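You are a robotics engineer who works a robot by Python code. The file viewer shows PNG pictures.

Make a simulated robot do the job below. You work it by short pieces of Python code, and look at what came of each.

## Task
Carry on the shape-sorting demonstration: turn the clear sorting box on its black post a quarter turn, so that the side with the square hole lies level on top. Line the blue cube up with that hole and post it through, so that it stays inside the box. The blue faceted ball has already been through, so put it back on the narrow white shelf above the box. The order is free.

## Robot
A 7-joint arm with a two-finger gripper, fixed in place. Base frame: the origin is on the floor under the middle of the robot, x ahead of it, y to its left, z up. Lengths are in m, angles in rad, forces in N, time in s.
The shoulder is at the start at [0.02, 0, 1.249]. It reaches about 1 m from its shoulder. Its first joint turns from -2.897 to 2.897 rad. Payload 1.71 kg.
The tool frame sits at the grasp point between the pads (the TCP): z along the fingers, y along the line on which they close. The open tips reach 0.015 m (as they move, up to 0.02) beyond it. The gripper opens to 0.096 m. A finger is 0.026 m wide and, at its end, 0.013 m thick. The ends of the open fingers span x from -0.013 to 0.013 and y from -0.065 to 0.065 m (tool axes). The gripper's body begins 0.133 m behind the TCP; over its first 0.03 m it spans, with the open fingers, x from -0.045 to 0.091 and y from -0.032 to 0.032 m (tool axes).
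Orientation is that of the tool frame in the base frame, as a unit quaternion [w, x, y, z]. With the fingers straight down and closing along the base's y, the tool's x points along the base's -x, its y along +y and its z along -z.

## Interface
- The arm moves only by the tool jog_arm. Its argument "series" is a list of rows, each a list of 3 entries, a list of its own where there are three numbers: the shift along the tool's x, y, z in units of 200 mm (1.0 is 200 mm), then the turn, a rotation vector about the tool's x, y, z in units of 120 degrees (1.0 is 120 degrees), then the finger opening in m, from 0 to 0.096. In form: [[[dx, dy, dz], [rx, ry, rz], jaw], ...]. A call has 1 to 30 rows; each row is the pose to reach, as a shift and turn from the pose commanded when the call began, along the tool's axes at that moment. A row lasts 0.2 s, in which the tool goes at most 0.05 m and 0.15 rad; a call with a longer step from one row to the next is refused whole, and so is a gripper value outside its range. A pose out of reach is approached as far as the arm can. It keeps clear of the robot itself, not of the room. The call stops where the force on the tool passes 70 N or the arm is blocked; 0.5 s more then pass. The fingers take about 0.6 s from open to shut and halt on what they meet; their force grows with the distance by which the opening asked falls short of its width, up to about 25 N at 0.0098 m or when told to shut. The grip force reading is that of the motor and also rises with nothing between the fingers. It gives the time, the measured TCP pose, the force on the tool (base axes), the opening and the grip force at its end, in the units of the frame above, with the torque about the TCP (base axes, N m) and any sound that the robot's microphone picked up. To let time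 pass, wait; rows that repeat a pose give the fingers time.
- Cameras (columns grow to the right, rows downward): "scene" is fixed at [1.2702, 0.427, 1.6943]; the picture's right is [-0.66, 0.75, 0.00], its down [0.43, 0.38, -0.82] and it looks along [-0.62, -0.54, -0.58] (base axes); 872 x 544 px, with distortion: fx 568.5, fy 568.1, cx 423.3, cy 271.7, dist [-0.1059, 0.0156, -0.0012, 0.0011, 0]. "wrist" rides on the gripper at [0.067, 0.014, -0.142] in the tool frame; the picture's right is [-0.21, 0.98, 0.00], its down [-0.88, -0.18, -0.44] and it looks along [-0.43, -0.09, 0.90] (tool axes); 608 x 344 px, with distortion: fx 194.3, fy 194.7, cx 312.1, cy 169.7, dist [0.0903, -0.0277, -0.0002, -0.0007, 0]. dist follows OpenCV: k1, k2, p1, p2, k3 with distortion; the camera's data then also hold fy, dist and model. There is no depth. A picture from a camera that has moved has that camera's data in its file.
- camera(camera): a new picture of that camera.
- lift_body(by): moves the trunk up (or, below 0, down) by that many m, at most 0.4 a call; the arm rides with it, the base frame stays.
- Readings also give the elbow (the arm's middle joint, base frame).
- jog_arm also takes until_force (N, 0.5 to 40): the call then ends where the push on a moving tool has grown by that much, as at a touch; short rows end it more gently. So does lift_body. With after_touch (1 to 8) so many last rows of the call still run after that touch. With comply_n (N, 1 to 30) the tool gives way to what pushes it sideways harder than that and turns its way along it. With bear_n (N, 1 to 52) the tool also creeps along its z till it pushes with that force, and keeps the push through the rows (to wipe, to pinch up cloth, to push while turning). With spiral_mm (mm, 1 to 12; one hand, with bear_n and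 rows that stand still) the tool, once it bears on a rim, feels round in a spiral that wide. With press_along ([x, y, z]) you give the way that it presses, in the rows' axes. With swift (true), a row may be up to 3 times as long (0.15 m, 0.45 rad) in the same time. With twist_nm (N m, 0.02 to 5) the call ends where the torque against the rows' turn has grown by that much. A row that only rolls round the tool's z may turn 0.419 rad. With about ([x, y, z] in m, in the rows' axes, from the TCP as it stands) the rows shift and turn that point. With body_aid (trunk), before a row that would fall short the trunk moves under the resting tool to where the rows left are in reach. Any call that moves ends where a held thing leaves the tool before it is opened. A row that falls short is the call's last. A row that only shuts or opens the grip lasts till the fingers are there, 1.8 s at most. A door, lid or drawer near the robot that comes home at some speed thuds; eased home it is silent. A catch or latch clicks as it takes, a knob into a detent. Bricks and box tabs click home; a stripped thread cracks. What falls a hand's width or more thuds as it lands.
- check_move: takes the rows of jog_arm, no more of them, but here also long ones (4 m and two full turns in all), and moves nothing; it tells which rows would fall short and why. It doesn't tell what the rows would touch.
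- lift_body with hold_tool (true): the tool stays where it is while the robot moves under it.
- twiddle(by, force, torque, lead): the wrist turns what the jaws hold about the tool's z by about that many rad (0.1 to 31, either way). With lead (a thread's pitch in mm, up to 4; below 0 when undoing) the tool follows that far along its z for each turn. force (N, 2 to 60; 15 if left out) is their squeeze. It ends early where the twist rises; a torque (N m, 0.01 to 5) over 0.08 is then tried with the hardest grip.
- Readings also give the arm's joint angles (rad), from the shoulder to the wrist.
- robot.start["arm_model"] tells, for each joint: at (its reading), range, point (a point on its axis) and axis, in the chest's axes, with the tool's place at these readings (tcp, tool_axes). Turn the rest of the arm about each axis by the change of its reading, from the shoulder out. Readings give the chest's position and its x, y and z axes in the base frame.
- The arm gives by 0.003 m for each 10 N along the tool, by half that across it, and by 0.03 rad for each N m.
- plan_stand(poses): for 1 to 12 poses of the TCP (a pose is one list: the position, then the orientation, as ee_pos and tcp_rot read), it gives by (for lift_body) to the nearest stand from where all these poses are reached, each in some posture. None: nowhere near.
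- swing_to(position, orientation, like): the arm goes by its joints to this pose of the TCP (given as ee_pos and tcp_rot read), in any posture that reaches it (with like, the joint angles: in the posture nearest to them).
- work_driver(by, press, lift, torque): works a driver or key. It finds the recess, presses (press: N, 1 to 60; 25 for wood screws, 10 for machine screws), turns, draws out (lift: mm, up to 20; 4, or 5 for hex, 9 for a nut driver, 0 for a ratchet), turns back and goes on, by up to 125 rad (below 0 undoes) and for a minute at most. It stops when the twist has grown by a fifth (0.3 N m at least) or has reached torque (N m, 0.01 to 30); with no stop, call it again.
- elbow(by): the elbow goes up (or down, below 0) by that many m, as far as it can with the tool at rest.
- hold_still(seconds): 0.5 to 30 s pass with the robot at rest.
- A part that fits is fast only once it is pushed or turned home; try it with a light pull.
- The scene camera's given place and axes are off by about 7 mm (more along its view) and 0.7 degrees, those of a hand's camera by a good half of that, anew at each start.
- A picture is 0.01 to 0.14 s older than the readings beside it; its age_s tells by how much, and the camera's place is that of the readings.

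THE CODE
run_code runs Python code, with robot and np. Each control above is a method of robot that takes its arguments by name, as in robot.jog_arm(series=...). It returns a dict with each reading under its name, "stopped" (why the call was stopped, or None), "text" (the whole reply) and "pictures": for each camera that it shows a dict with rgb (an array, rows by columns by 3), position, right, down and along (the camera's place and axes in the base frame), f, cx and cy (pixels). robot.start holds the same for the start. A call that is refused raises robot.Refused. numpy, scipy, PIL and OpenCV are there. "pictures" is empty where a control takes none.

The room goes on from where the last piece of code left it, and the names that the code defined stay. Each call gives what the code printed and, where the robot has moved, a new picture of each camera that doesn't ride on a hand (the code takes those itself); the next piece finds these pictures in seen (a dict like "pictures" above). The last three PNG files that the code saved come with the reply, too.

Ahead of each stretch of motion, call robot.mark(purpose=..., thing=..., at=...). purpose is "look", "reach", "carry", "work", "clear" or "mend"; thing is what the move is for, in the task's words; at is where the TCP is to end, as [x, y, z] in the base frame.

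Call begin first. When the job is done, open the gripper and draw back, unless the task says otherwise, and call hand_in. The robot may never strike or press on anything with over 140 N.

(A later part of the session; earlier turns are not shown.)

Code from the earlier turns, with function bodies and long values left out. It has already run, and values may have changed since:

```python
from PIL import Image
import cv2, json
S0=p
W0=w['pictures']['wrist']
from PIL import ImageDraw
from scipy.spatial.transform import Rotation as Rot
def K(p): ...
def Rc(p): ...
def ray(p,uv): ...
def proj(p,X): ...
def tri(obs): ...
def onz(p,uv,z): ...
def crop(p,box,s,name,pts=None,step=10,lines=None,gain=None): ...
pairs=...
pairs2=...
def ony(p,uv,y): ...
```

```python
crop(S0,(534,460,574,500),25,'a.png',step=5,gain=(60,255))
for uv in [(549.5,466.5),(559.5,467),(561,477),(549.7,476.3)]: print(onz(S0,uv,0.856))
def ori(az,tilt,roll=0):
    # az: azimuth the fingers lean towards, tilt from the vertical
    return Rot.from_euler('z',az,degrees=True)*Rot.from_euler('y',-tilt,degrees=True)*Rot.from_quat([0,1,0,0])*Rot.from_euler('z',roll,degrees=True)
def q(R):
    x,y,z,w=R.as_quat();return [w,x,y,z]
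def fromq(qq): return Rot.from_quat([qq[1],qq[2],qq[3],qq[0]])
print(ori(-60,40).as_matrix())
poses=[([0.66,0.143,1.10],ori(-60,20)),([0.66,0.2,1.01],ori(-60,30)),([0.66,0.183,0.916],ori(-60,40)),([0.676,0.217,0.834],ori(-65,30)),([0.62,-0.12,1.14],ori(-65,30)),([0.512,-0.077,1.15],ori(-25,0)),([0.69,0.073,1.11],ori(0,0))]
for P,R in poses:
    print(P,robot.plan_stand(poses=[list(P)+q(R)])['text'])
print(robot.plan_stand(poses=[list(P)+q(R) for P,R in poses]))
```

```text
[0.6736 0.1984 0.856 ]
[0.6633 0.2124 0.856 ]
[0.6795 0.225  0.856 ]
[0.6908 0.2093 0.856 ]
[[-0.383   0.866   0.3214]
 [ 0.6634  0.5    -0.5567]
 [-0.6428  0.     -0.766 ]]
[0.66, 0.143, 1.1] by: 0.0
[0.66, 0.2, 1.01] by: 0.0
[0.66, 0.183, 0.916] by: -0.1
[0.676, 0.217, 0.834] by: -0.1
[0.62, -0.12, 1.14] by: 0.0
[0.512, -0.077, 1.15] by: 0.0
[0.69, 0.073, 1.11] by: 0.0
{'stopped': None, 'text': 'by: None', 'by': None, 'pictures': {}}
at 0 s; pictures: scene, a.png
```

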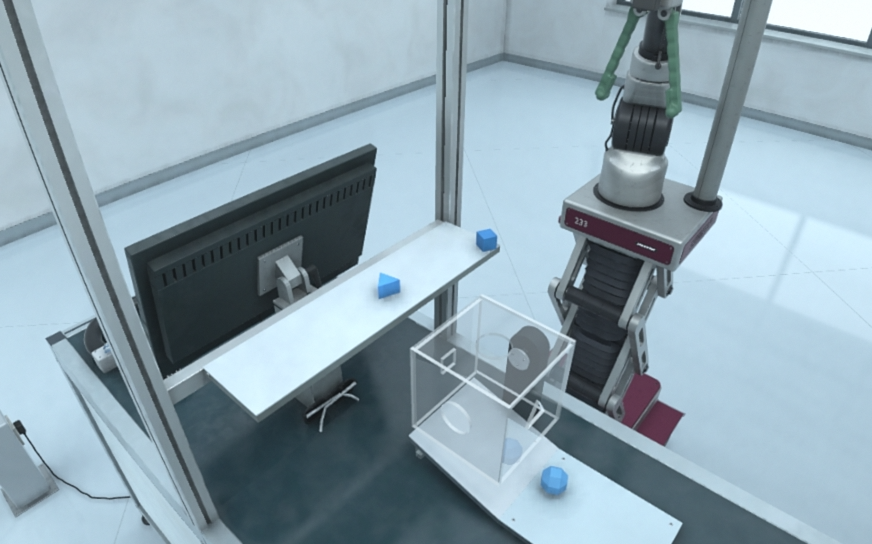

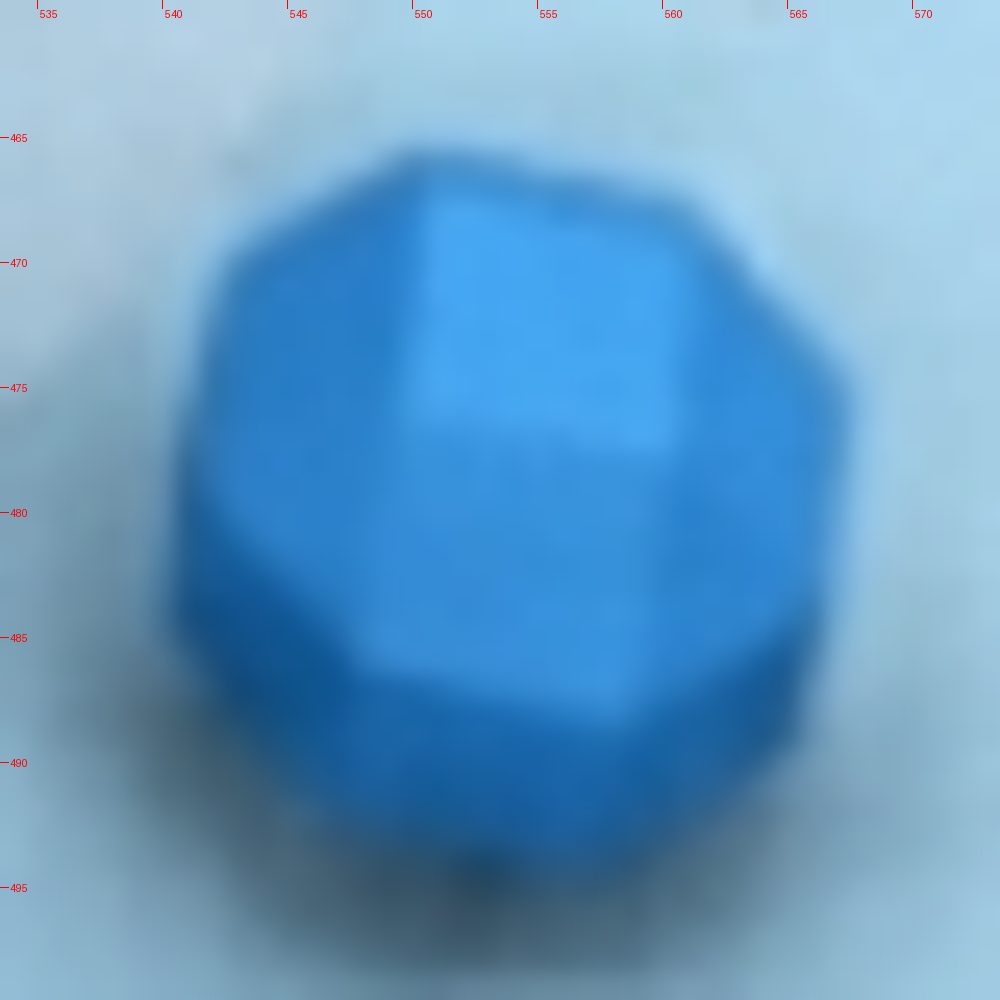

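```python
from scipy.optimize import least_squares
from scipy.spatial.transform import Slerp
AM=robot.start['arm_model']; AT=np.array(AM['at']); RG=np.array(AM['range'])
CA=np.array(robot.start['chest axes']).T; CP=np.array(robot.start['chest position'])
def fk(qv,dz=0):
    R=np.eye(3);t=np.zeros(3);pts=[]
    for i in range(7):
        p=np.array(AM['point'][i]);a=np.array(AM['axis'][i]);a/=np.linalg.norm(a)
        pts.append(R@p+t)
        Ri=Rot.from_rotvec(a*(qv[i]-AT[i])).as_matrix()
        t=R@(p-Ri@p)+t;R=R@Ri
    P=R@np.array(AM['tcp'])+t;Rt=R@np.array(AM['tool_axes']).T
    c=CP+[0,0,dz]
    return CA@P+c,CA@Rt,[CA@p+c for p in pts]
print(fk(AT))
def ik(P,R,dz=0,q0=AT):
    def f(x):
        p,r,_=fk(x,dz);return np.r_[p-P,0.3*(Rot.from_matrix(r)*R.inv()).as_rotvec(),0.002*(x-q0)]
    s=least_squares(f,q0,bounds=(RG[:,0],RG[:,1]));return s.x,np.linalg.norm(s.fun[:6])
poses=[([0.65,0.143,1.10],ori(-55,20)),([0.65,0.2,1.01],ori(-55,30)),([0.65,0.183,0.916],ori(-55,40)),([0.676,0.217,0.834],ori(-55,35)),([0.62,-0.12,1.14],ori(-40,35)),([0.512,-0.077,1.15],ori(-25,0)),([0.69,0.073,1.11],ori(0,0)),([0.512,-0.077,1.15],ori(-25,15)),([0.69,0.073,1.11],ori(0,15))]
for dz in (0,-0.1,-0.15):
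    print(dz)
    for P,R in poses:
        x,e=ik(P,R,dz);print(P,np.round(x,2),round(e,4),fk(x,dz)[2][3],fk(x,dz)[2][5])
for sub in ([0,1,2,3],[0,1,2,3,4],[0,1,2,3,4,5],[0,1,2,3,4,7,8],[0,1,2,3,4,5,6]):
    print(sub,robot.plan_stand(poses=[list(poses[i][0])+q(poses[i][1]) for i in sub])['text'])
```

```text
(array([0.4196, 0.126 , 1.4423]), array([[-0.9999, -0.0001,  0.0158],
       [-0.    ,  1.    , -0.0003],
       [-0.0158, -0.0003, -0.9999]]), [array([ 0.0195, -0.0001,  1.079 ]), array([ 0.0195, -0.0002,  1.2483]), array([0.0315, 0.0038, 1.3684]), array([0.0961, 0.0246, 1.6447]), array([0.1971, 0.0568, 1.6883]), array([0.4156, 0.1261, 1.6992]), array([0.4167, 0.1261, 1.6293])])
0
[0.65, 0.143, 1.1] [-0.59  0.85 -0.42  1.36 -0.03  0.88  1.3 ] 0.0 [0.2973 0.1686 1.4891] [0.5996 0.2149 1.3415]
[0.65, 0.2, 1.01] [-0.81  1.08 -0.57  1.31 -0.04  0.78  1.51] 0.0 [0.2909 0.253  1.4091] [0.5764 0.3052 1.2326]
[0.65, 0.183, 0.916] [-0.93  1.34 -0.74  1.3   0.03  0.65  1.63] 0.0 [0.2799 0.303  1.311 ] [0.5553 0.3182 1.1129]
[0.676, 0.217, 0.834] [-0.78  1.51 -0.58  0.94 -0.04  0.77  1.7 ] 0.0 [0.3228 0.2674 1.2399] [0.5915 0.3377 1.0446]
[0.62, -0.12, 1.14] [-0.43  0.62 -0.65  1.89 -0.    0.24  0.66] 0.0001 [0.2634 0.0857 1.5593] [ 0.5072 -0.0253  1.3505]
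[0.512, -0.077, 1.15] [ 0.03  0.47 -0.16  1.8   0.1   0.89  0.2 ] 0.0 [ 0.2339 -0.0131  1.5911] [ 0.5121 -0.077   1.407 ]
[0.69, 0.073, 1.11] [-0.11  0.94 -0.    1.02  0.    1.19  0.11] 0.0 [0.3642 0.0379 1.4564] [0.69   0.073  1.3669]
[0.512, -0.077, 1.15] [-0.06  0.35 -0.21  2.03 -0.01  0.52  0.32] 0.0 [0.194  0.0025 1.6132] [ 0.4518 -0.0489  1.3982]
[0.69, 0.073, 1.11] [-0.13  0.76 -0.01  1.39 -0.03  0.73  0.14] 0.0 [0.3231 0.0386 1.5128] [0.6235 0.073  1.3582]
-0.1
[0.65, 0.143, 1.1] [-0.55  0.73 -0.36  1.24 -0.11  1.09  1.3 ] 0.0 [0.2782 0.1429 1.4243] [0.5996 0.2149 1.3415]
[0.65, 0.2, 1.01] [-0.77  0.91 -0.5   1.28 -0.16  0.94  1.51] 0.0 [0.276  0.2225 1.3679] [0.5764 0.3052 1.2326]
[0.65, 0.183, 0.916] [-0.92  1.14 -0.71  1.36 -0.09  0.73  1.61] 0.0 [0.2673 0.2864 1.29  ] [0.5553 0.3182 1.1129]
[0.676, 0.217, 0.834] [-0.81  1.31 -0.59  1.1  -0.06  0.8   1.63] 0.0 [0.31   0.2714 1.2225] [0.5915 0.3377 1.0445]
[0.62, -0.12, 1.14] [-0.34  0.43 -0.52  1.78 -0.28  0.49  0.83] 0.0001 [0.2116 0.0475 1.5011] [ 0.5072 -0.0253  1.3505]
[0.512, -0.077, 1.15] [ 0.01  0.36 -0.19  1.65  0.07  1.14  0.22] 0.0 [ 0.1962 -0.0092  1.512 ] [ 0.512 -0.077  1.407]
[0.69, 0.073, 1.11] [-0.11  0.88 -0.01  0.83  0.01  1.43  0.11] 0.0 [0.3524 0.0369 1.3751] [0.69   0.073  1.3669]
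[0.512, -0.077, 1.15] [-0.08  0.22 -0.22  1.88 -0.04  0.8   0.33] 0.0 [0.1441 0.0009 1.5331] [ 0.4518 -0.0489  1.3982]
[0.69, 0.073, 1.11] [-0.13  0.67 -0.02  1.26 -0.02  0.95  0.13] 0.0 [0.2962 0.0363 1.4411] [0.6235 0.073  1.3582]
-0.15
[0.65, 0.143, 1.1] [-0.53  0.7  -0.33  1.14 -0.13  1.22  1.28] 0.0 [0.2728 0.1331 1.3842] [0.5996 0.2149 1.3415]
[0.65, 0.2, 1.01] [-0.74  0.84 -0.46  1.23 -0.21  1.03  1.5 ] 0.0 [0.2696 0.2066 1.3398] [0.5764 0.3052 1.2326]
[0.65, 0.183, 0.916] [-0.91  1.04 -0.68  1.37 -0.17  0.8   1.62] 0.0 [0.2615 0.2707 1.2764] [0.5553 0.3182 1.1129]
[0.676, 0.217, 0.834] [-0.81  1.21 -0.58  1.13 -0.1   0.84  1.61] 0.0 [0.3035 0.2655 1.2095] [0.5915 0.3377 1.0445]
[0.62, -0.12, 1.14] [-0.27  0.36 -0.42  1.7  -0.33  0.63  0.83] 0.0 [0.1916 0.0308 1.463 ] [ 0.5072 -0.0253  1.3505]
[0.512, -0.077, 1.15] [ 0.01  0.33 -0.2   1.54  0.07  1.28  0.22] 0.0 [ 0.1848 -0.0088  1.4674] [ 0.512  -0.077   1.4069]
[0.69, 0.073, 1.11] [-0.11  0.89 -0.01  0.65  0.01  1.59  0.11] 0.0001 [0.3554 0.037  1.3205] [0.6899 0.073  1.3669]
[0.512, -0.077, 1.15] [-0.08  0.18 -0.22  1.78 -0.05  0.94  0.33] 0.0 [ 0.1279 -0.0001  1.488 ] [ 0.4518 -0.0489  1.3982]
[0.69, 0.073, 1.11] [-0.14  0.64 -0.03  1.16 -0.02  1.08  0.12] 0.0 [0.2884 0.0355 1.3984] [0.6235 0.073  1.3582]
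[0, 1, 2, 3] by: 0.0
[0, 1, 2, 3, 4] by: 0.0
[0, 1, 2, 3, 4, 5] by: 0.0
[0, 1, 2, 3, 4, 7, 8] by: 0.0
[0, 1, 2, 3, 4, 5, 6] by: 0.0
at 0 s; pictures: scene
```

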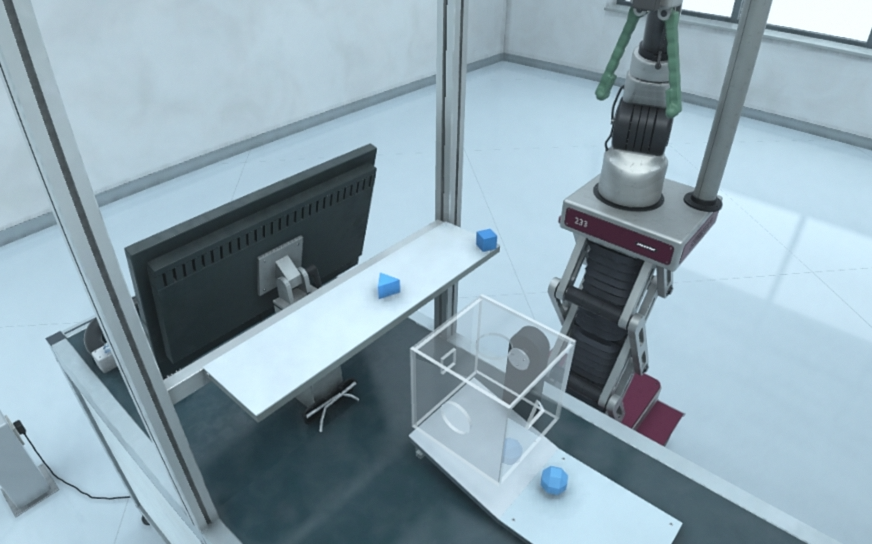

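```python
E=np.array(robot.start['ee_pos'])
pts=[E+[0,s*0.056,-0.005] for s in(-1,1)]+[E+[0,s*0.056,-0.015] for s in(-1,1)]+[E]
print(proj(S0,pts)); print(proj(S0,np.array(pts)+fk(AT)[0]-E))
crop(S0,(560,0,760,140),6,'c.png',pts=proj(S0,pts))
crop(W0,(200,100,450,260),5,'b.png',pts=proj(W0,pts+[E+[0,s*0.048,0] for s in(-1,1)]))
```

```text
[[602.5184  90.1999]
 [673.4752 107.4873]
 [601.4661  96.5736]
 [671.9074 114.1807]
 [637.586   95.1947]]
[[610.0795  82.4146]
 [680.3417  98.9541]
 [609.0061  88.7318]
 [678.768  105.5853]
 [644.8412  87.0818]]
at 0 s; pictures: c.png, b.png
```

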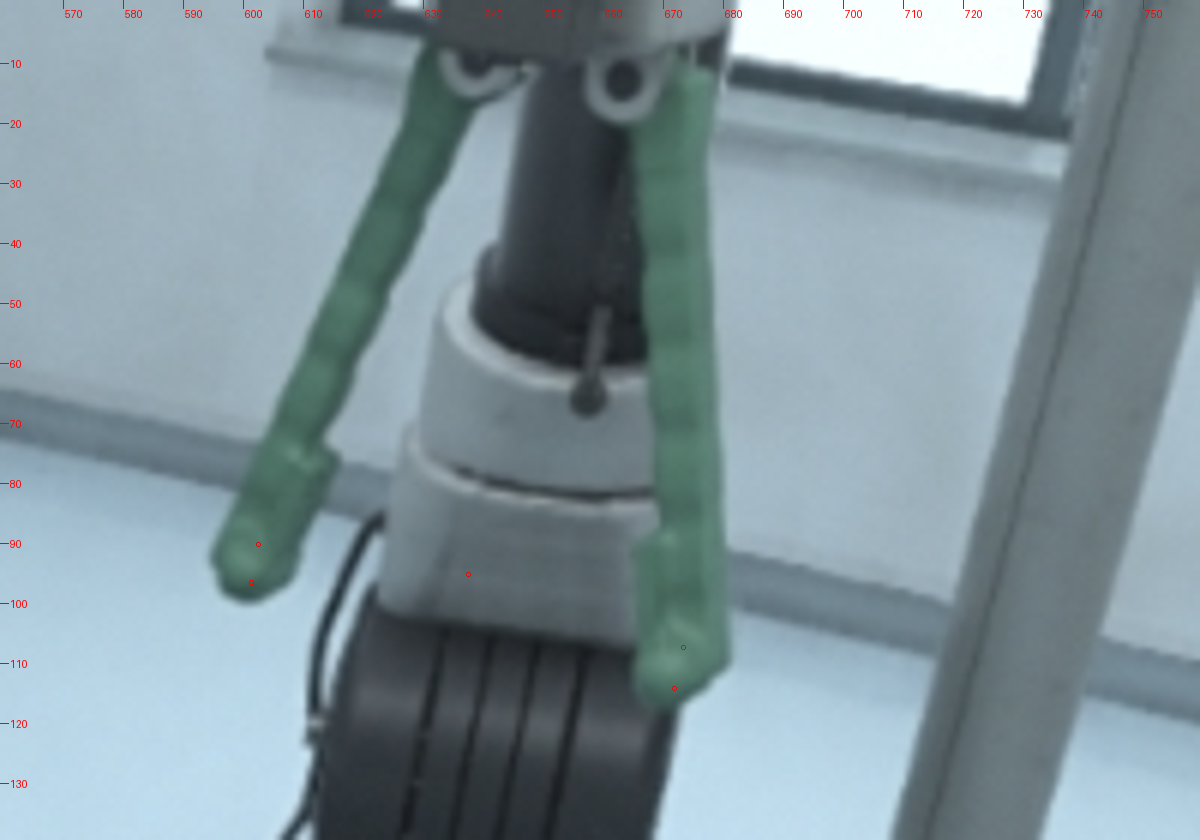

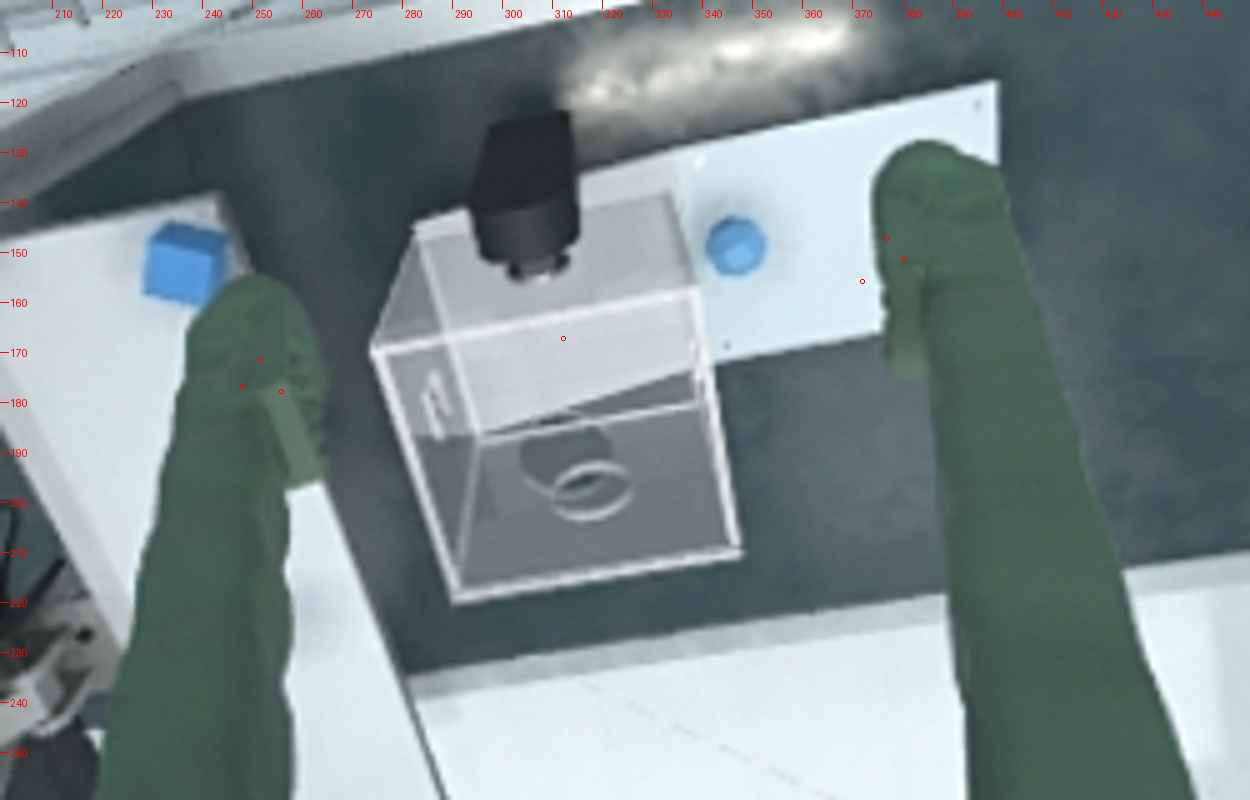

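```python
from scipy.interpolate import CubicSpline, PchipInterpolator
ST={'P':np.array(robot.start['ee_pos']),'R':fromq(robot.start['tcp_rot']),'jaw':0.096}
def rows_of(path):
    out=[]
    for P,R,j in path:
        d=ST['R'].inv().apply(np.array(P)-ST['P'])/0.2
        r=(ST['R'].inv()*R).as_rotvec()/np.radians(120)
        out.append([d.tolist(),r.tolist(),float(j)])
    return out
def plan(wps,v=0.04,w=0.12,nmin=3,jaw_by=0.7):
    # smooth path through waypoints (P,R,jaw), eased at both ends
    Ps=np.array([ST['P']]+[np.array(a[0],float) for a in wps]);Rs=Rot.concatenate([ST['R']]+[a[1] for a in wps]);Js=[ST['jaw']]+[a[2] for a in wps]
    seg=[max(np.linalg.norm(Ps[i+1]-Ps[i])/v,(Rs[i].inv()*Rs[i+1]).magnitude()/w,1e-3) for i in range(len(wps))]
    s=np.r_[0,np.cumsum(seg)];n=max(nmin,int(np.ceil(s[-1]*1.35)))
    t=np.linspace(0,1,401);vel=np.minimum(1,np.minimum(t,1-t)/0.25);c=np.cumsum(vel);c=(c-c[0])/(c[-1]-c[0])
    u=np.clip(np.interp(np.arange(1,n+1)/n,t,c)*s[-1],0,s[-1])
    sp=PchipInterpolator(s,Ps);sl=Slerp(s,Rs)
    return [(sp(x),sl(x),float(np.interp(x,s,Js))) for x in u]
def show(r):
    print({k:r.get(k) for k in('stopped','t','ee_pos','tcp_rot','ft_force','torque','width','grip_force','joint angles','chest position')})
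    extra=[l for l in r['text'].split('\n') if not any(l.startswith(k) for k in('t:','ee_pos','tcp_rot','ft_force','torque','width','grip_force','joint','elbow','trunk','chest'))]
    if extra: print(extra)
def run(path,**kw):
    r=robot.jog_arm(series=rows_of(path),**kw)
    if r['stopped']: ST.update(P=np.array(r['ee_pos']),R=fromq(r['tcp_rot']),jaw=path[-1][2])
    else: ST.update(P=np.array(path[-1][0],float),R=path[-1][1],jaw=path[-1][2])
    show(r);print('err mm',(np.array(r['ee_pos'])-path[-1][0])*1000,'deg',np.degrees((fromq(r['tcp_rot'])*path[-1][1].inv()).as_rotvec()))
    return r
def check(path): print(len(path),robot.check_move(series=rows_of(path))['text'])
def wr(): return robot.camera(camera='wrist')['pictures']['wrist']
def sc(): return robot.camera(camera='scene')['pictures']['scene']
P1=np.array([0.65,0.145,1.13])
path=plan([([0.62,0.143,1.22],ori(-48,13),0.0),(P1,ori(-55,15),0.0)])
check(path)
robot.mark(purpose='reach',thing='clear sorting box',at=P1.tolist())
r=run(path)
W1=wr();S1=sc()
crop(W1,(0,0,608,344),2,'a.png',step=50)
```

```text
13 every row is in reach
{'stopped': None, 't': 3.8, 'ee_pos': [0.6464, 0.1436, 1.1302], 'tcp_rot': [0.116, 0.456, 0.88, -0.062], 'ft_force': [1.1, 0.6, -0.6], 'torque': [0.0, -0.02, -0.02], 'width': 0.0001, 'grip_force': 23.0, 'joint angles': [-0.492, 0.724, -0.258, 1.403, -0.108, 0.941, 1.325], 'chest position': [0.0202, -0.0001, 1.248]}
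err mm [-3.6 -1.4  0.2] deg [-0.2059  0.0885  0.1901]
at 4 s; pictures: scene, a.png
```

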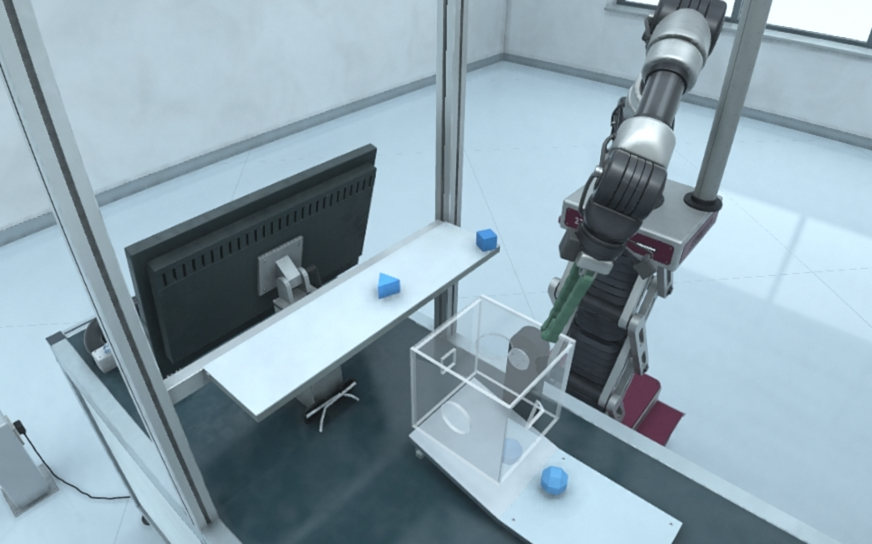

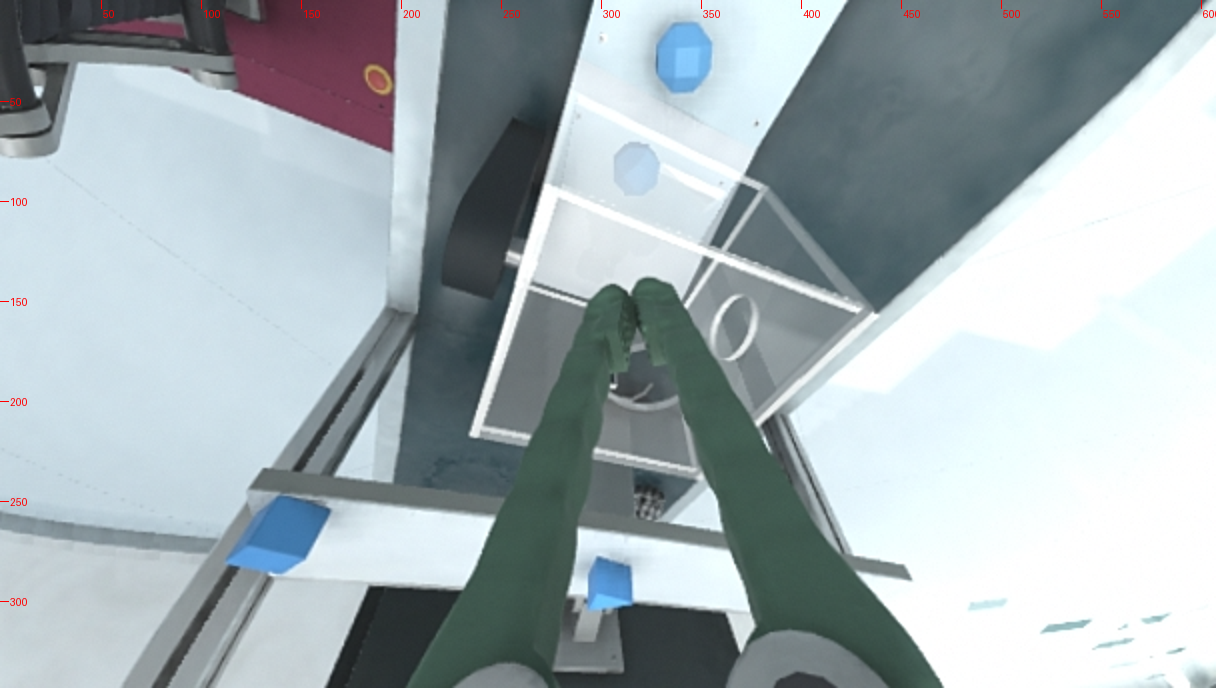

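```python
X={k:tri([(S0,a),(W0,b)])[0] for k,(a,b) in {**pairs,**pairs2}.items()}
pp=proj(W1,list(X.values()))
for k,u in zip(X,pp): print(k,u)
print({k:v for k,v in W1.items() if k!='rgb'})
crop(W1,(260,0,450,170),7,'a.png',pts=pp,gain=(80,255))
crop(W1,(220,120,400,310),6,'b.png',pts=pp)
crop(W1,(100,220,180,300),12,'c.png',pts=pp)
```

```text
top near -y [230.7762 216.811 ]
top near +y [265.2004  91.7585]
top far -y [345.9174 240.0685]
top far +y [432.4584 157.9496]
bot near -y [254.3819 141.9642]
bot near +y [283.2061  46.9927]
bot far -y [330.8693 166.0924]
bot far +y [379.0431  94.1028]
ball [336.1869  29.3633]
sq [294.8193 184.4888]
cube [134.7779 267.8485]
tophole [318.633  188.4966]
farhole [362.073  163.9259]
shelf near +y top [116.9436 244.6053]
shelf near -y [134.8972 293.4444]
ramp near top [254.4526 138.3451]
screw near [295.2177  19.5974]
screw far [373.4068  61.9559]
screw near2 [ 360.5562 -180.0927]
board corner [ 353.1415 -185.6664]
cube top A [126.587  272.4961]
cube top A2 [135.4073 286.4153]
cube top B [106.5303 281.1989]
cube top C [117.4591 272.9793]
shelf far +y [451.1452 288.445 ]
{'position': array([0.6   , 0.2351, 1.2499]), 'right': array([0.9149, 0.4005, 0.0509]), 'down': array([ 0.2708, -0.7024,  0.6584]), 'along': array([ 0.2994, -0.5885, -0.751 ]), 'f': 194.3, 'cx': 312.1, 'cy': 169.7, 'fy': 194.7, 'dist': array([ 0.0903, -0.0277, -0.0002, -0.0007,  0.    ]), 'model': 'radial', 'age_s': 0.108}
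at 4 s; pictures: a.png, b.png, c.png
```

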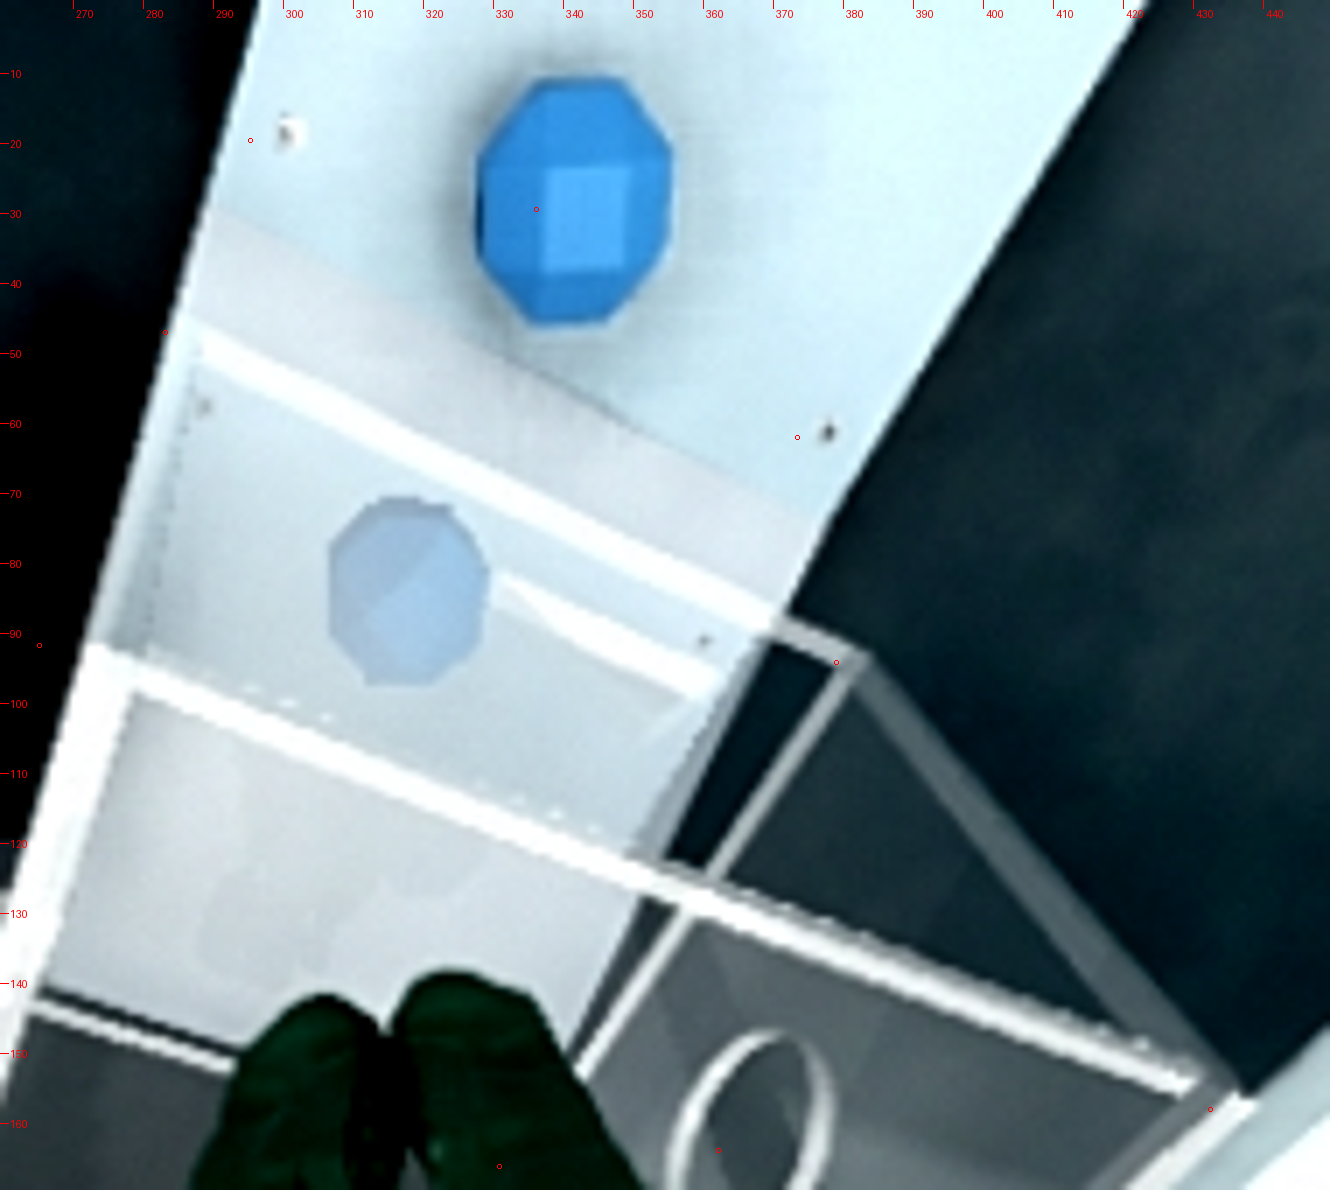

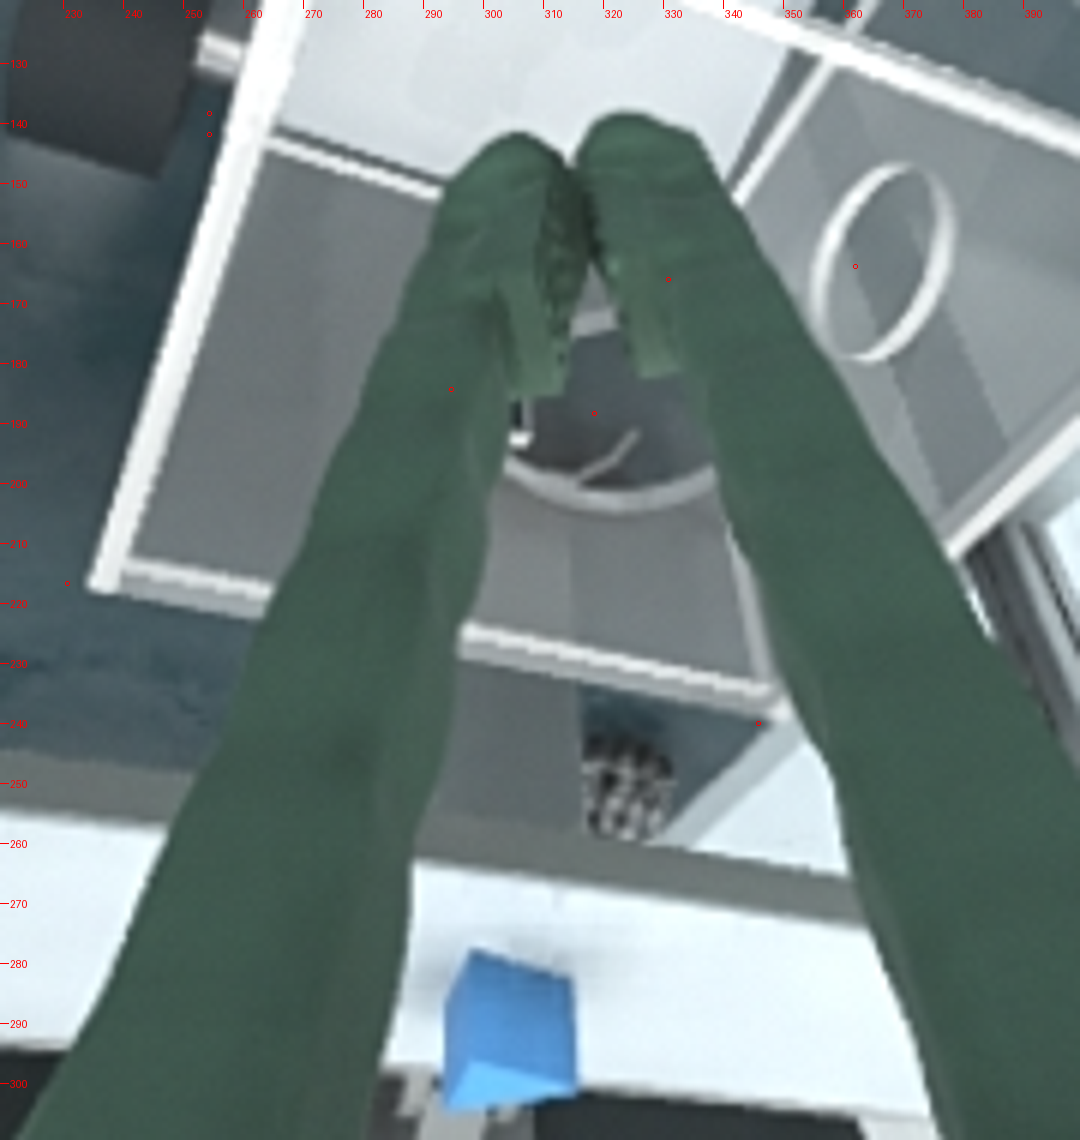

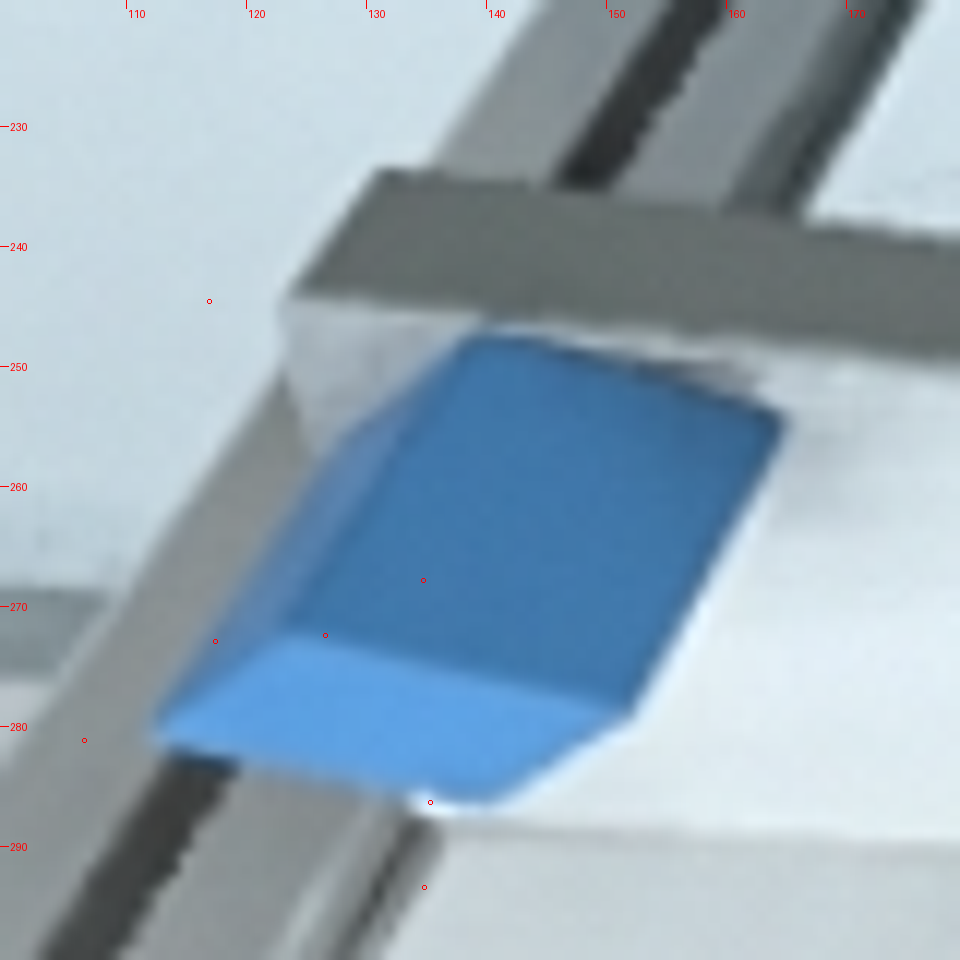

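```python
print(robot.camera(camera='wrist')['text'])
Rt0=fromq(robot.start['tcp_rot']).as_matrix()
CAM_T=Rt0.T@(W0['position']-E); CAM_R=Rc(W0)@Rt0   # rows: cam axes in tool frame
print(CAM_T,CAM_R)
def toolpose(W):
    R=Rc(W).T@CAM_R; U,_,V=np.linalg.svd(R);R=U@V
    return W['position']-R@CAM_T,R
print(toolpose(W1)[0])
VIEWS={'S':S0,'W0':W0,'W1':W1}
OBS={}
for k,(a,b) in {**pairs,**pairs2}.items():
    if k in('cube top A','cube','tophole','shelf near -y','bot near +y','bot far +y','bot near -y','bot far -y','ramp near top'):continue
    OBS[k]={'S':a,'W0':b}
for k,uv in {'top near -y':(233.8,217.8),'top near +y':(271.5,90.8),'top far +y':(439,157),'ball':(341.5,28.7),'farhole':(366.7,163.2),'screw near':(300.6,18.4),'screw far':(377.9,61.2),'shelf near +y top':(122.5,244.5),'cube top A2':(140.5,286.7),'cube top B':(111,281),'cube top C':(123,272),'shelf far +y':(455.5,289.5)}.items(): OBS[k]['W1']=uv
OBS['cube top D']={'S':(483.7,238.7),'W1':(152.5,278.7)}
OBS['tri a']={'S':(399.3,279.3),'W1':(297.7,296)}
OBS['tri b']={'S':(377.5,286),'W1':(315.8,301.3)}
OBS['tri c']={'S':(379.7,272),'W1':(293.5,304.7)}
def adj(p,x):
    o=dict(p);R=Rc(p);U,_,V=np.linalg.svd(R);R=U@V
    o['position']=p['position']+R.T@x[:3];R=Rot.from_rotvec(x[3:6]).as_matrix()@R
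    o['right'],o['down'],o['along']=R;return o
def BA(verbose=True):
    keys=list(OBS);X0=np.array([tri([(VIEWS[v],uv) for v,uv in OBS[k].items()])[0] for k in keys])
    wv=[v for v in VIEWS if v!='S']
    def cams(x):
        c={'S':adj(S0,x[:6])}
        for i,v in enumerate(wv): c[v]=adj(VIEWS[v],x[6:12]+x[12+6*i:18+6*i])
        return c
    n0=12+6*len(wv)
    def f(x):
        c=cams(x);Xs=x[n0:].reshape(-1,3);res=[]
        for v in c:
            idx=[i for i,k in enumerate(keys) if v in OBS[k]]
            if idx: res.append(((proj(c[v],Xs[idx])-np.array([OBS[keys[i]][v] for i in idx]))/0.5).ravel())
        res.append(x[:6]/np.r_[0.005,0.005,0.008,[np.radians(0.5)]*3]);res.append(x[6:12]/np.r_[[0.003]*3,[np.radians(0.3)]*3])
        for i in range(len(wv)): res.append(x[12+6*i:18+6*i]/np.r_[[0.0004]*3,[0.001]*3])
        return np.concatenate(res)
    s=least_squares(f,np.r_[np.zeros(n0),X0.ravel()],loss='soft_l1',f_scale=2,x_scale=1e-3)
    C=np.linalg.inv(s.jac.T@s.jac);sd=np.sqrt(np.diag(C))
    c=cams(s.x);Xs=dict(zip(keys,s.x[n0:].reshape(-1,3)))
    print('scene',s.x[:3]*1000,np.degrees(s.x[3:6]),'wrist',s.x[6:9]*1000,np.degrees(s.x[9:12]),'sd',sd[6:9]*1000,np.degrees(sd[9:12]),'cost',s.cost)
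    if verbose:
        for i,k in enumerate(keys): print(k,Xs[k],np.round(sd[n0+3*i:n0+3*i+3]*1000,1),{v:np.round(proj(c[v],Xs[k])[0]-uv,1).tolist() for v,uv in OBS[k].items()})
    return s.x[:6],s.x[6:12],Xs
xs,xw,XS=BA()
```

```text
taken
[ 0.0672  0.0142 -0.1427] [[-0.2068  0.9784  0.0006]
 [-0.876  -0.1848 -0.4455]
 [-0.4358 -0.0927  0.8953]]
[0.6469 0.1434 1.1296]
scene [ 0.624  -1.2247 -7.3386] [ 0.0722  0.178  -0.1299] wrist [-2.0771  2.8824  2.3175] [0.334  0.2099 0.1446] sd [1.9175 2.5736 2.7291] [0.175  0.1713 0.2164] cost 10.697002256176724
top near -y [ 0.6002 -0.0247  1.0814] [1.5 1.7 3.5] {'S': [0.2, -0.7], 'W0': [-0.5, 0.0], 'W1': [0.4, -0.4]}
top near +y [0.5998 0.1654 1.0819] [1.7 1.8 3.6] {'S': [-0.4, -0.3], 'W0': [0.2, -0.3], 'W1': [0.1, -0.1]}
top far -y [ 0.789  -0.0248  1.0829] [1.8 1.9 3.7] {'S': [0.1, 0.1], 'W0': [-0.1, 0.1]}
top far +y [0.7895 0.1651 1.0823] [1.9 1.9 3.4] {'S': [0.3, 0.3], 'W0': [-0.1, -0.0], 'W1': [-0.1, 0.3]}
ball [0.6826 0.214  0.8353] [2.1 2.  4.5] {'S': [-0.3, -0.1], 'W0': [0.2, 0.1], 'W1': [-0.1, -0.2]}
sq [ 0.6943 -0.0215  0.9872] [1.9 1.9 4. ] {'S': [-0.1, -0.0], 'W0': [0.2, -0.1]}
farhole [0.788  0.0708 0.9881] [1.8 1.8 3.7] {'S': [0.3, 0.4], 'W0': [-0.1, 0.2], 'W1': [-0.2, 0.5]}
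shelf near +y top [ 0.4917 -0.0634  1.1165] [1.7 1.7 3.5] {'S': [0.2, 0.3], 'W0': [-0.3, 0.3], 'W1': [-0.1, -0.0]}
screw near [0.6145 0.1966 0.8124] [2.1 2.  4.8] {'S': [0.2, 0.1], 'W0': [0.2, 0.2], 'W1': [-0.2, 0.2]}
screw far [0.7802 0.1968 0.8134] [2.3 2.1 4.5] {'S': [-0.2, -0.1], 'W0': [0.2, -0.1], 'W1': [0.0, -0.2]}
screw near2 [0.6152 0.4099 0.8119] [3.1 2.8 5. ] {'S': [-0.0, -0.0], 'W0': [0.0, -0.0]}
board corner [0.6003 0.425  0.8103] [3.1 2.8 5. ] {'S': [0.1, 0.0], 'W0': [-0.3, 0.1]}
cube top A2 [ 0.5223 -0.0982  1.1472] [1.6 1.7 3.4] {'S': [-0.3, -0.3], 'W0': [0.4, 0.1], 'W1': [-0.1, -0.2]}
cube top B [ 0.4966 -0.0843  1.148 ] [1.7 1.6 3.4] {'S': [0.1, -0.1], 'W0': [0.0, -0.1], 'W1': [0.1, 0.0]}
cube top C [ 0.5096 -0.0592  1.147 ] [1.6 1.6 3.4] {'S': [-0.1, 0.3], 'W0': [0.0, -0.1], 'W1': [-0.0, 0.1]}
shelf far +y [ 1.0475 -0.0636  1.1155] [2.5 2.4 3.4] {'S': [-0.1, -0.2], 'W0': [0.3, 0.0], 'W1': [0.0, -0.2]}
cube top D [ 0.536  -0.0698  1.1478] [1.7 2.  3.4] {'S': [-0.0, 0.3], 'W1': [-0.1, 0.1]}
tri a [ 0.7262 -0.1034  1.1448] [1.5 1.9 3.3] {'S': [0.0, 0.0], 'W1': [-0.0, 0.0]}
tri b [ 0.7637 -0.1171  1.1455] [1.6 2.  3.3] {'S': [-0.0, -0.1], 'W1': [0.0, -0.0]}
tri c [ 0.7334 -0.142   1.1455] [1.5 2.  3.3] {'S': [0.0, 0.1], 'W1': [-0.0, 0.1]}
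at 4 s; pictures: none, as the robot has not moved
```

```python
AY,AZ=0.0703,0.987
def arcpose(th,u=0.072,h=0.095+0.013):
    t=np.radians(th);R=ori(-55,15+25*np.clip(th,0,90)/90)
    c=np.array([0.651,AY+u*np.cos(t)+h*np.sin(t),AZ-u*np.sin(t)+h*np.cos(t)])
    return (c-R.apply([0,0,0.007]),R,0.0)
print(arcpose(0)[0],arcpose(90)[0])
a0=arcpose(0)
path=[(ST['P']+(a0[0]-ST['P'])*k/3,a0[1],0.0) for k in(1,2,3)]+[arcpose(t) for t in np.arange(2.5,25.1,2.5)]
check(path+[arcpose(t) for t in np.arange(30,90.1,5)])
robot.mark(purpose='work',thing='clear sorting box',at=arcpose(90)[0].tolist())
r=run(path,until_force=20)
W2=wr();S2=sc()
def boxlines(th,c=None):
    c=np.array([0.6947,AY,AZ]) if c is None else c
    R=Rot.from_euler('x',-th,degrees=True);L=[]
    import itertools
    V=list(itertools.product((-1,1),repeat=3))
    for a in V:
        for b in V:
            if a<b and sum(x!=y for x,y in zip(a,b))==1: L.append(c+R.apply(0.095*np.linspace(a,b,12)))
    s=0.018;sq=[(-s,-0.095,-s),(s,-0.095,-s),(s,-0.095,s),(-s,-0.095,s),(-s,-0.095,-s)]
    L.append(c+R.apply(sq));return L
crop(S2,(380,260,620,510),5,'a.png',lines=[proj(adj(S2,xs),l) for l in boxlines(25)])
crop(W2,(0,0,608,344),2,'b.png',step=50,lines=[proj(adj(W2,xw),l) for l in boxlines(25)])
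```

```text
[0.65   0.1438 1.1018] [0.6484 0.182  0.9204]
26 every row is in reach
{'stopped': None, 't': 7.7, 'ee_pos': [0.6481, 0.1827, 1.062], 'tcp_rot': [0.168, 0.452, 0.872, -0.086], 'ft_force': [-0.6, 0.7, 1.2], 'torque': [0.0, 0.0, -0.07], 'width': 0.0001, 'grip_force': 23.2, 'joint angles': [-0.648, 0.855, -0.344, 1.422, -0.171, 0.813, 1.501], 'chest position': [0.0202, -0.0002, 1.248]}
err mm [-1.3996 -0.6398  1.0544] deg [0.218  0.0211 0.2212]
at 8 s; pictures: scene, a.png, b.png
```

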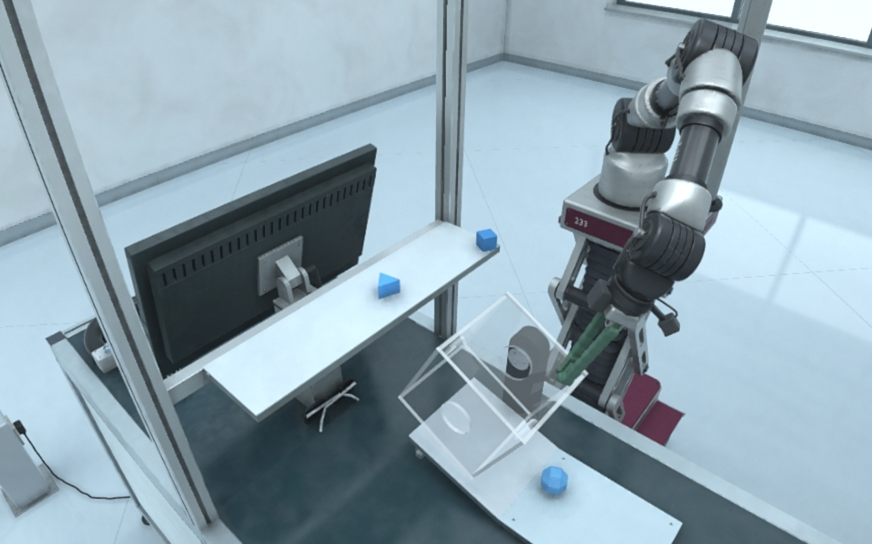

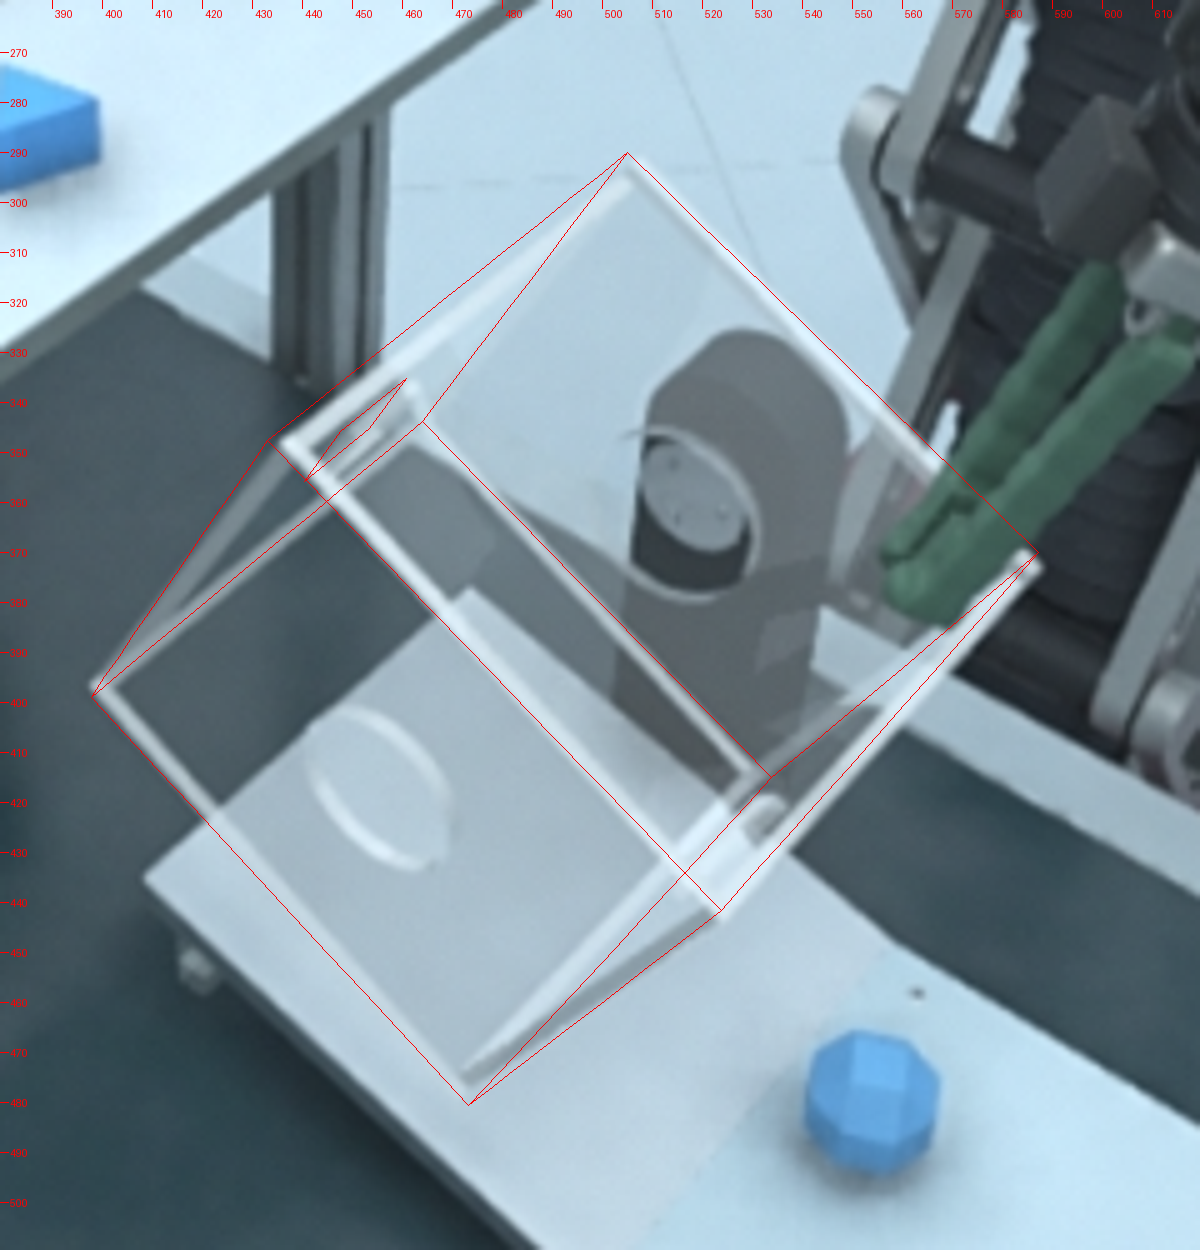

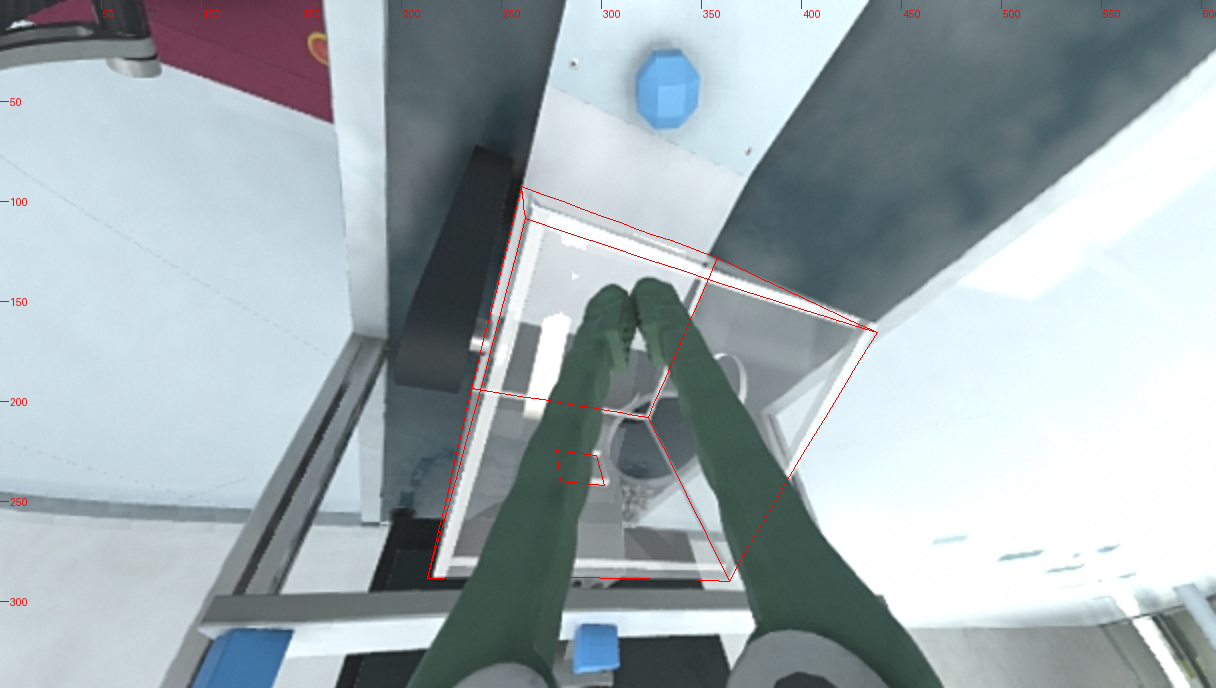

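```python
ths=[27,30,34,38,42,46,50,54,58,62,66,70,73.5,76.5,78.5,80]
r=run([arcpose(t) for t in ths])
W3=wr();S3=sc()
crop(S3,(380,260,620,510),5,'a.png',lines=[proj(adj(S3,xs),l) for l in boxlines(82)])
crop(W3,(0,0,608,344),2,'b.png',step=50,lines=[proj(adj(W3,xw),l) for l in boxlines(82)])
```

```text
{'stopped': None, 't': 11.3, 'ee_pos': [0.6465, 0.1919, 0.9404], 'tcp_rot': [0.283, 0.437, 0.841, -0.145], 'ft_force': [2.2, 2.6, 0.1], 'torque': [0.03, -0.04, 0.0], 'width': 0.0001, 'grip_force': 22.8, 'joint angles': [-0.869, 1.173, -0.548, 1.407, -0.262, 0.642, 1.812], 'chest position': [0.0204, 0.0001, 1.2479]}
err mm [-2.0713 -0.7305 -0.0219] deg [ 0.2187 -0.0882  0.1521]
at 11 s; pictures: scene, a.png, b.png
```

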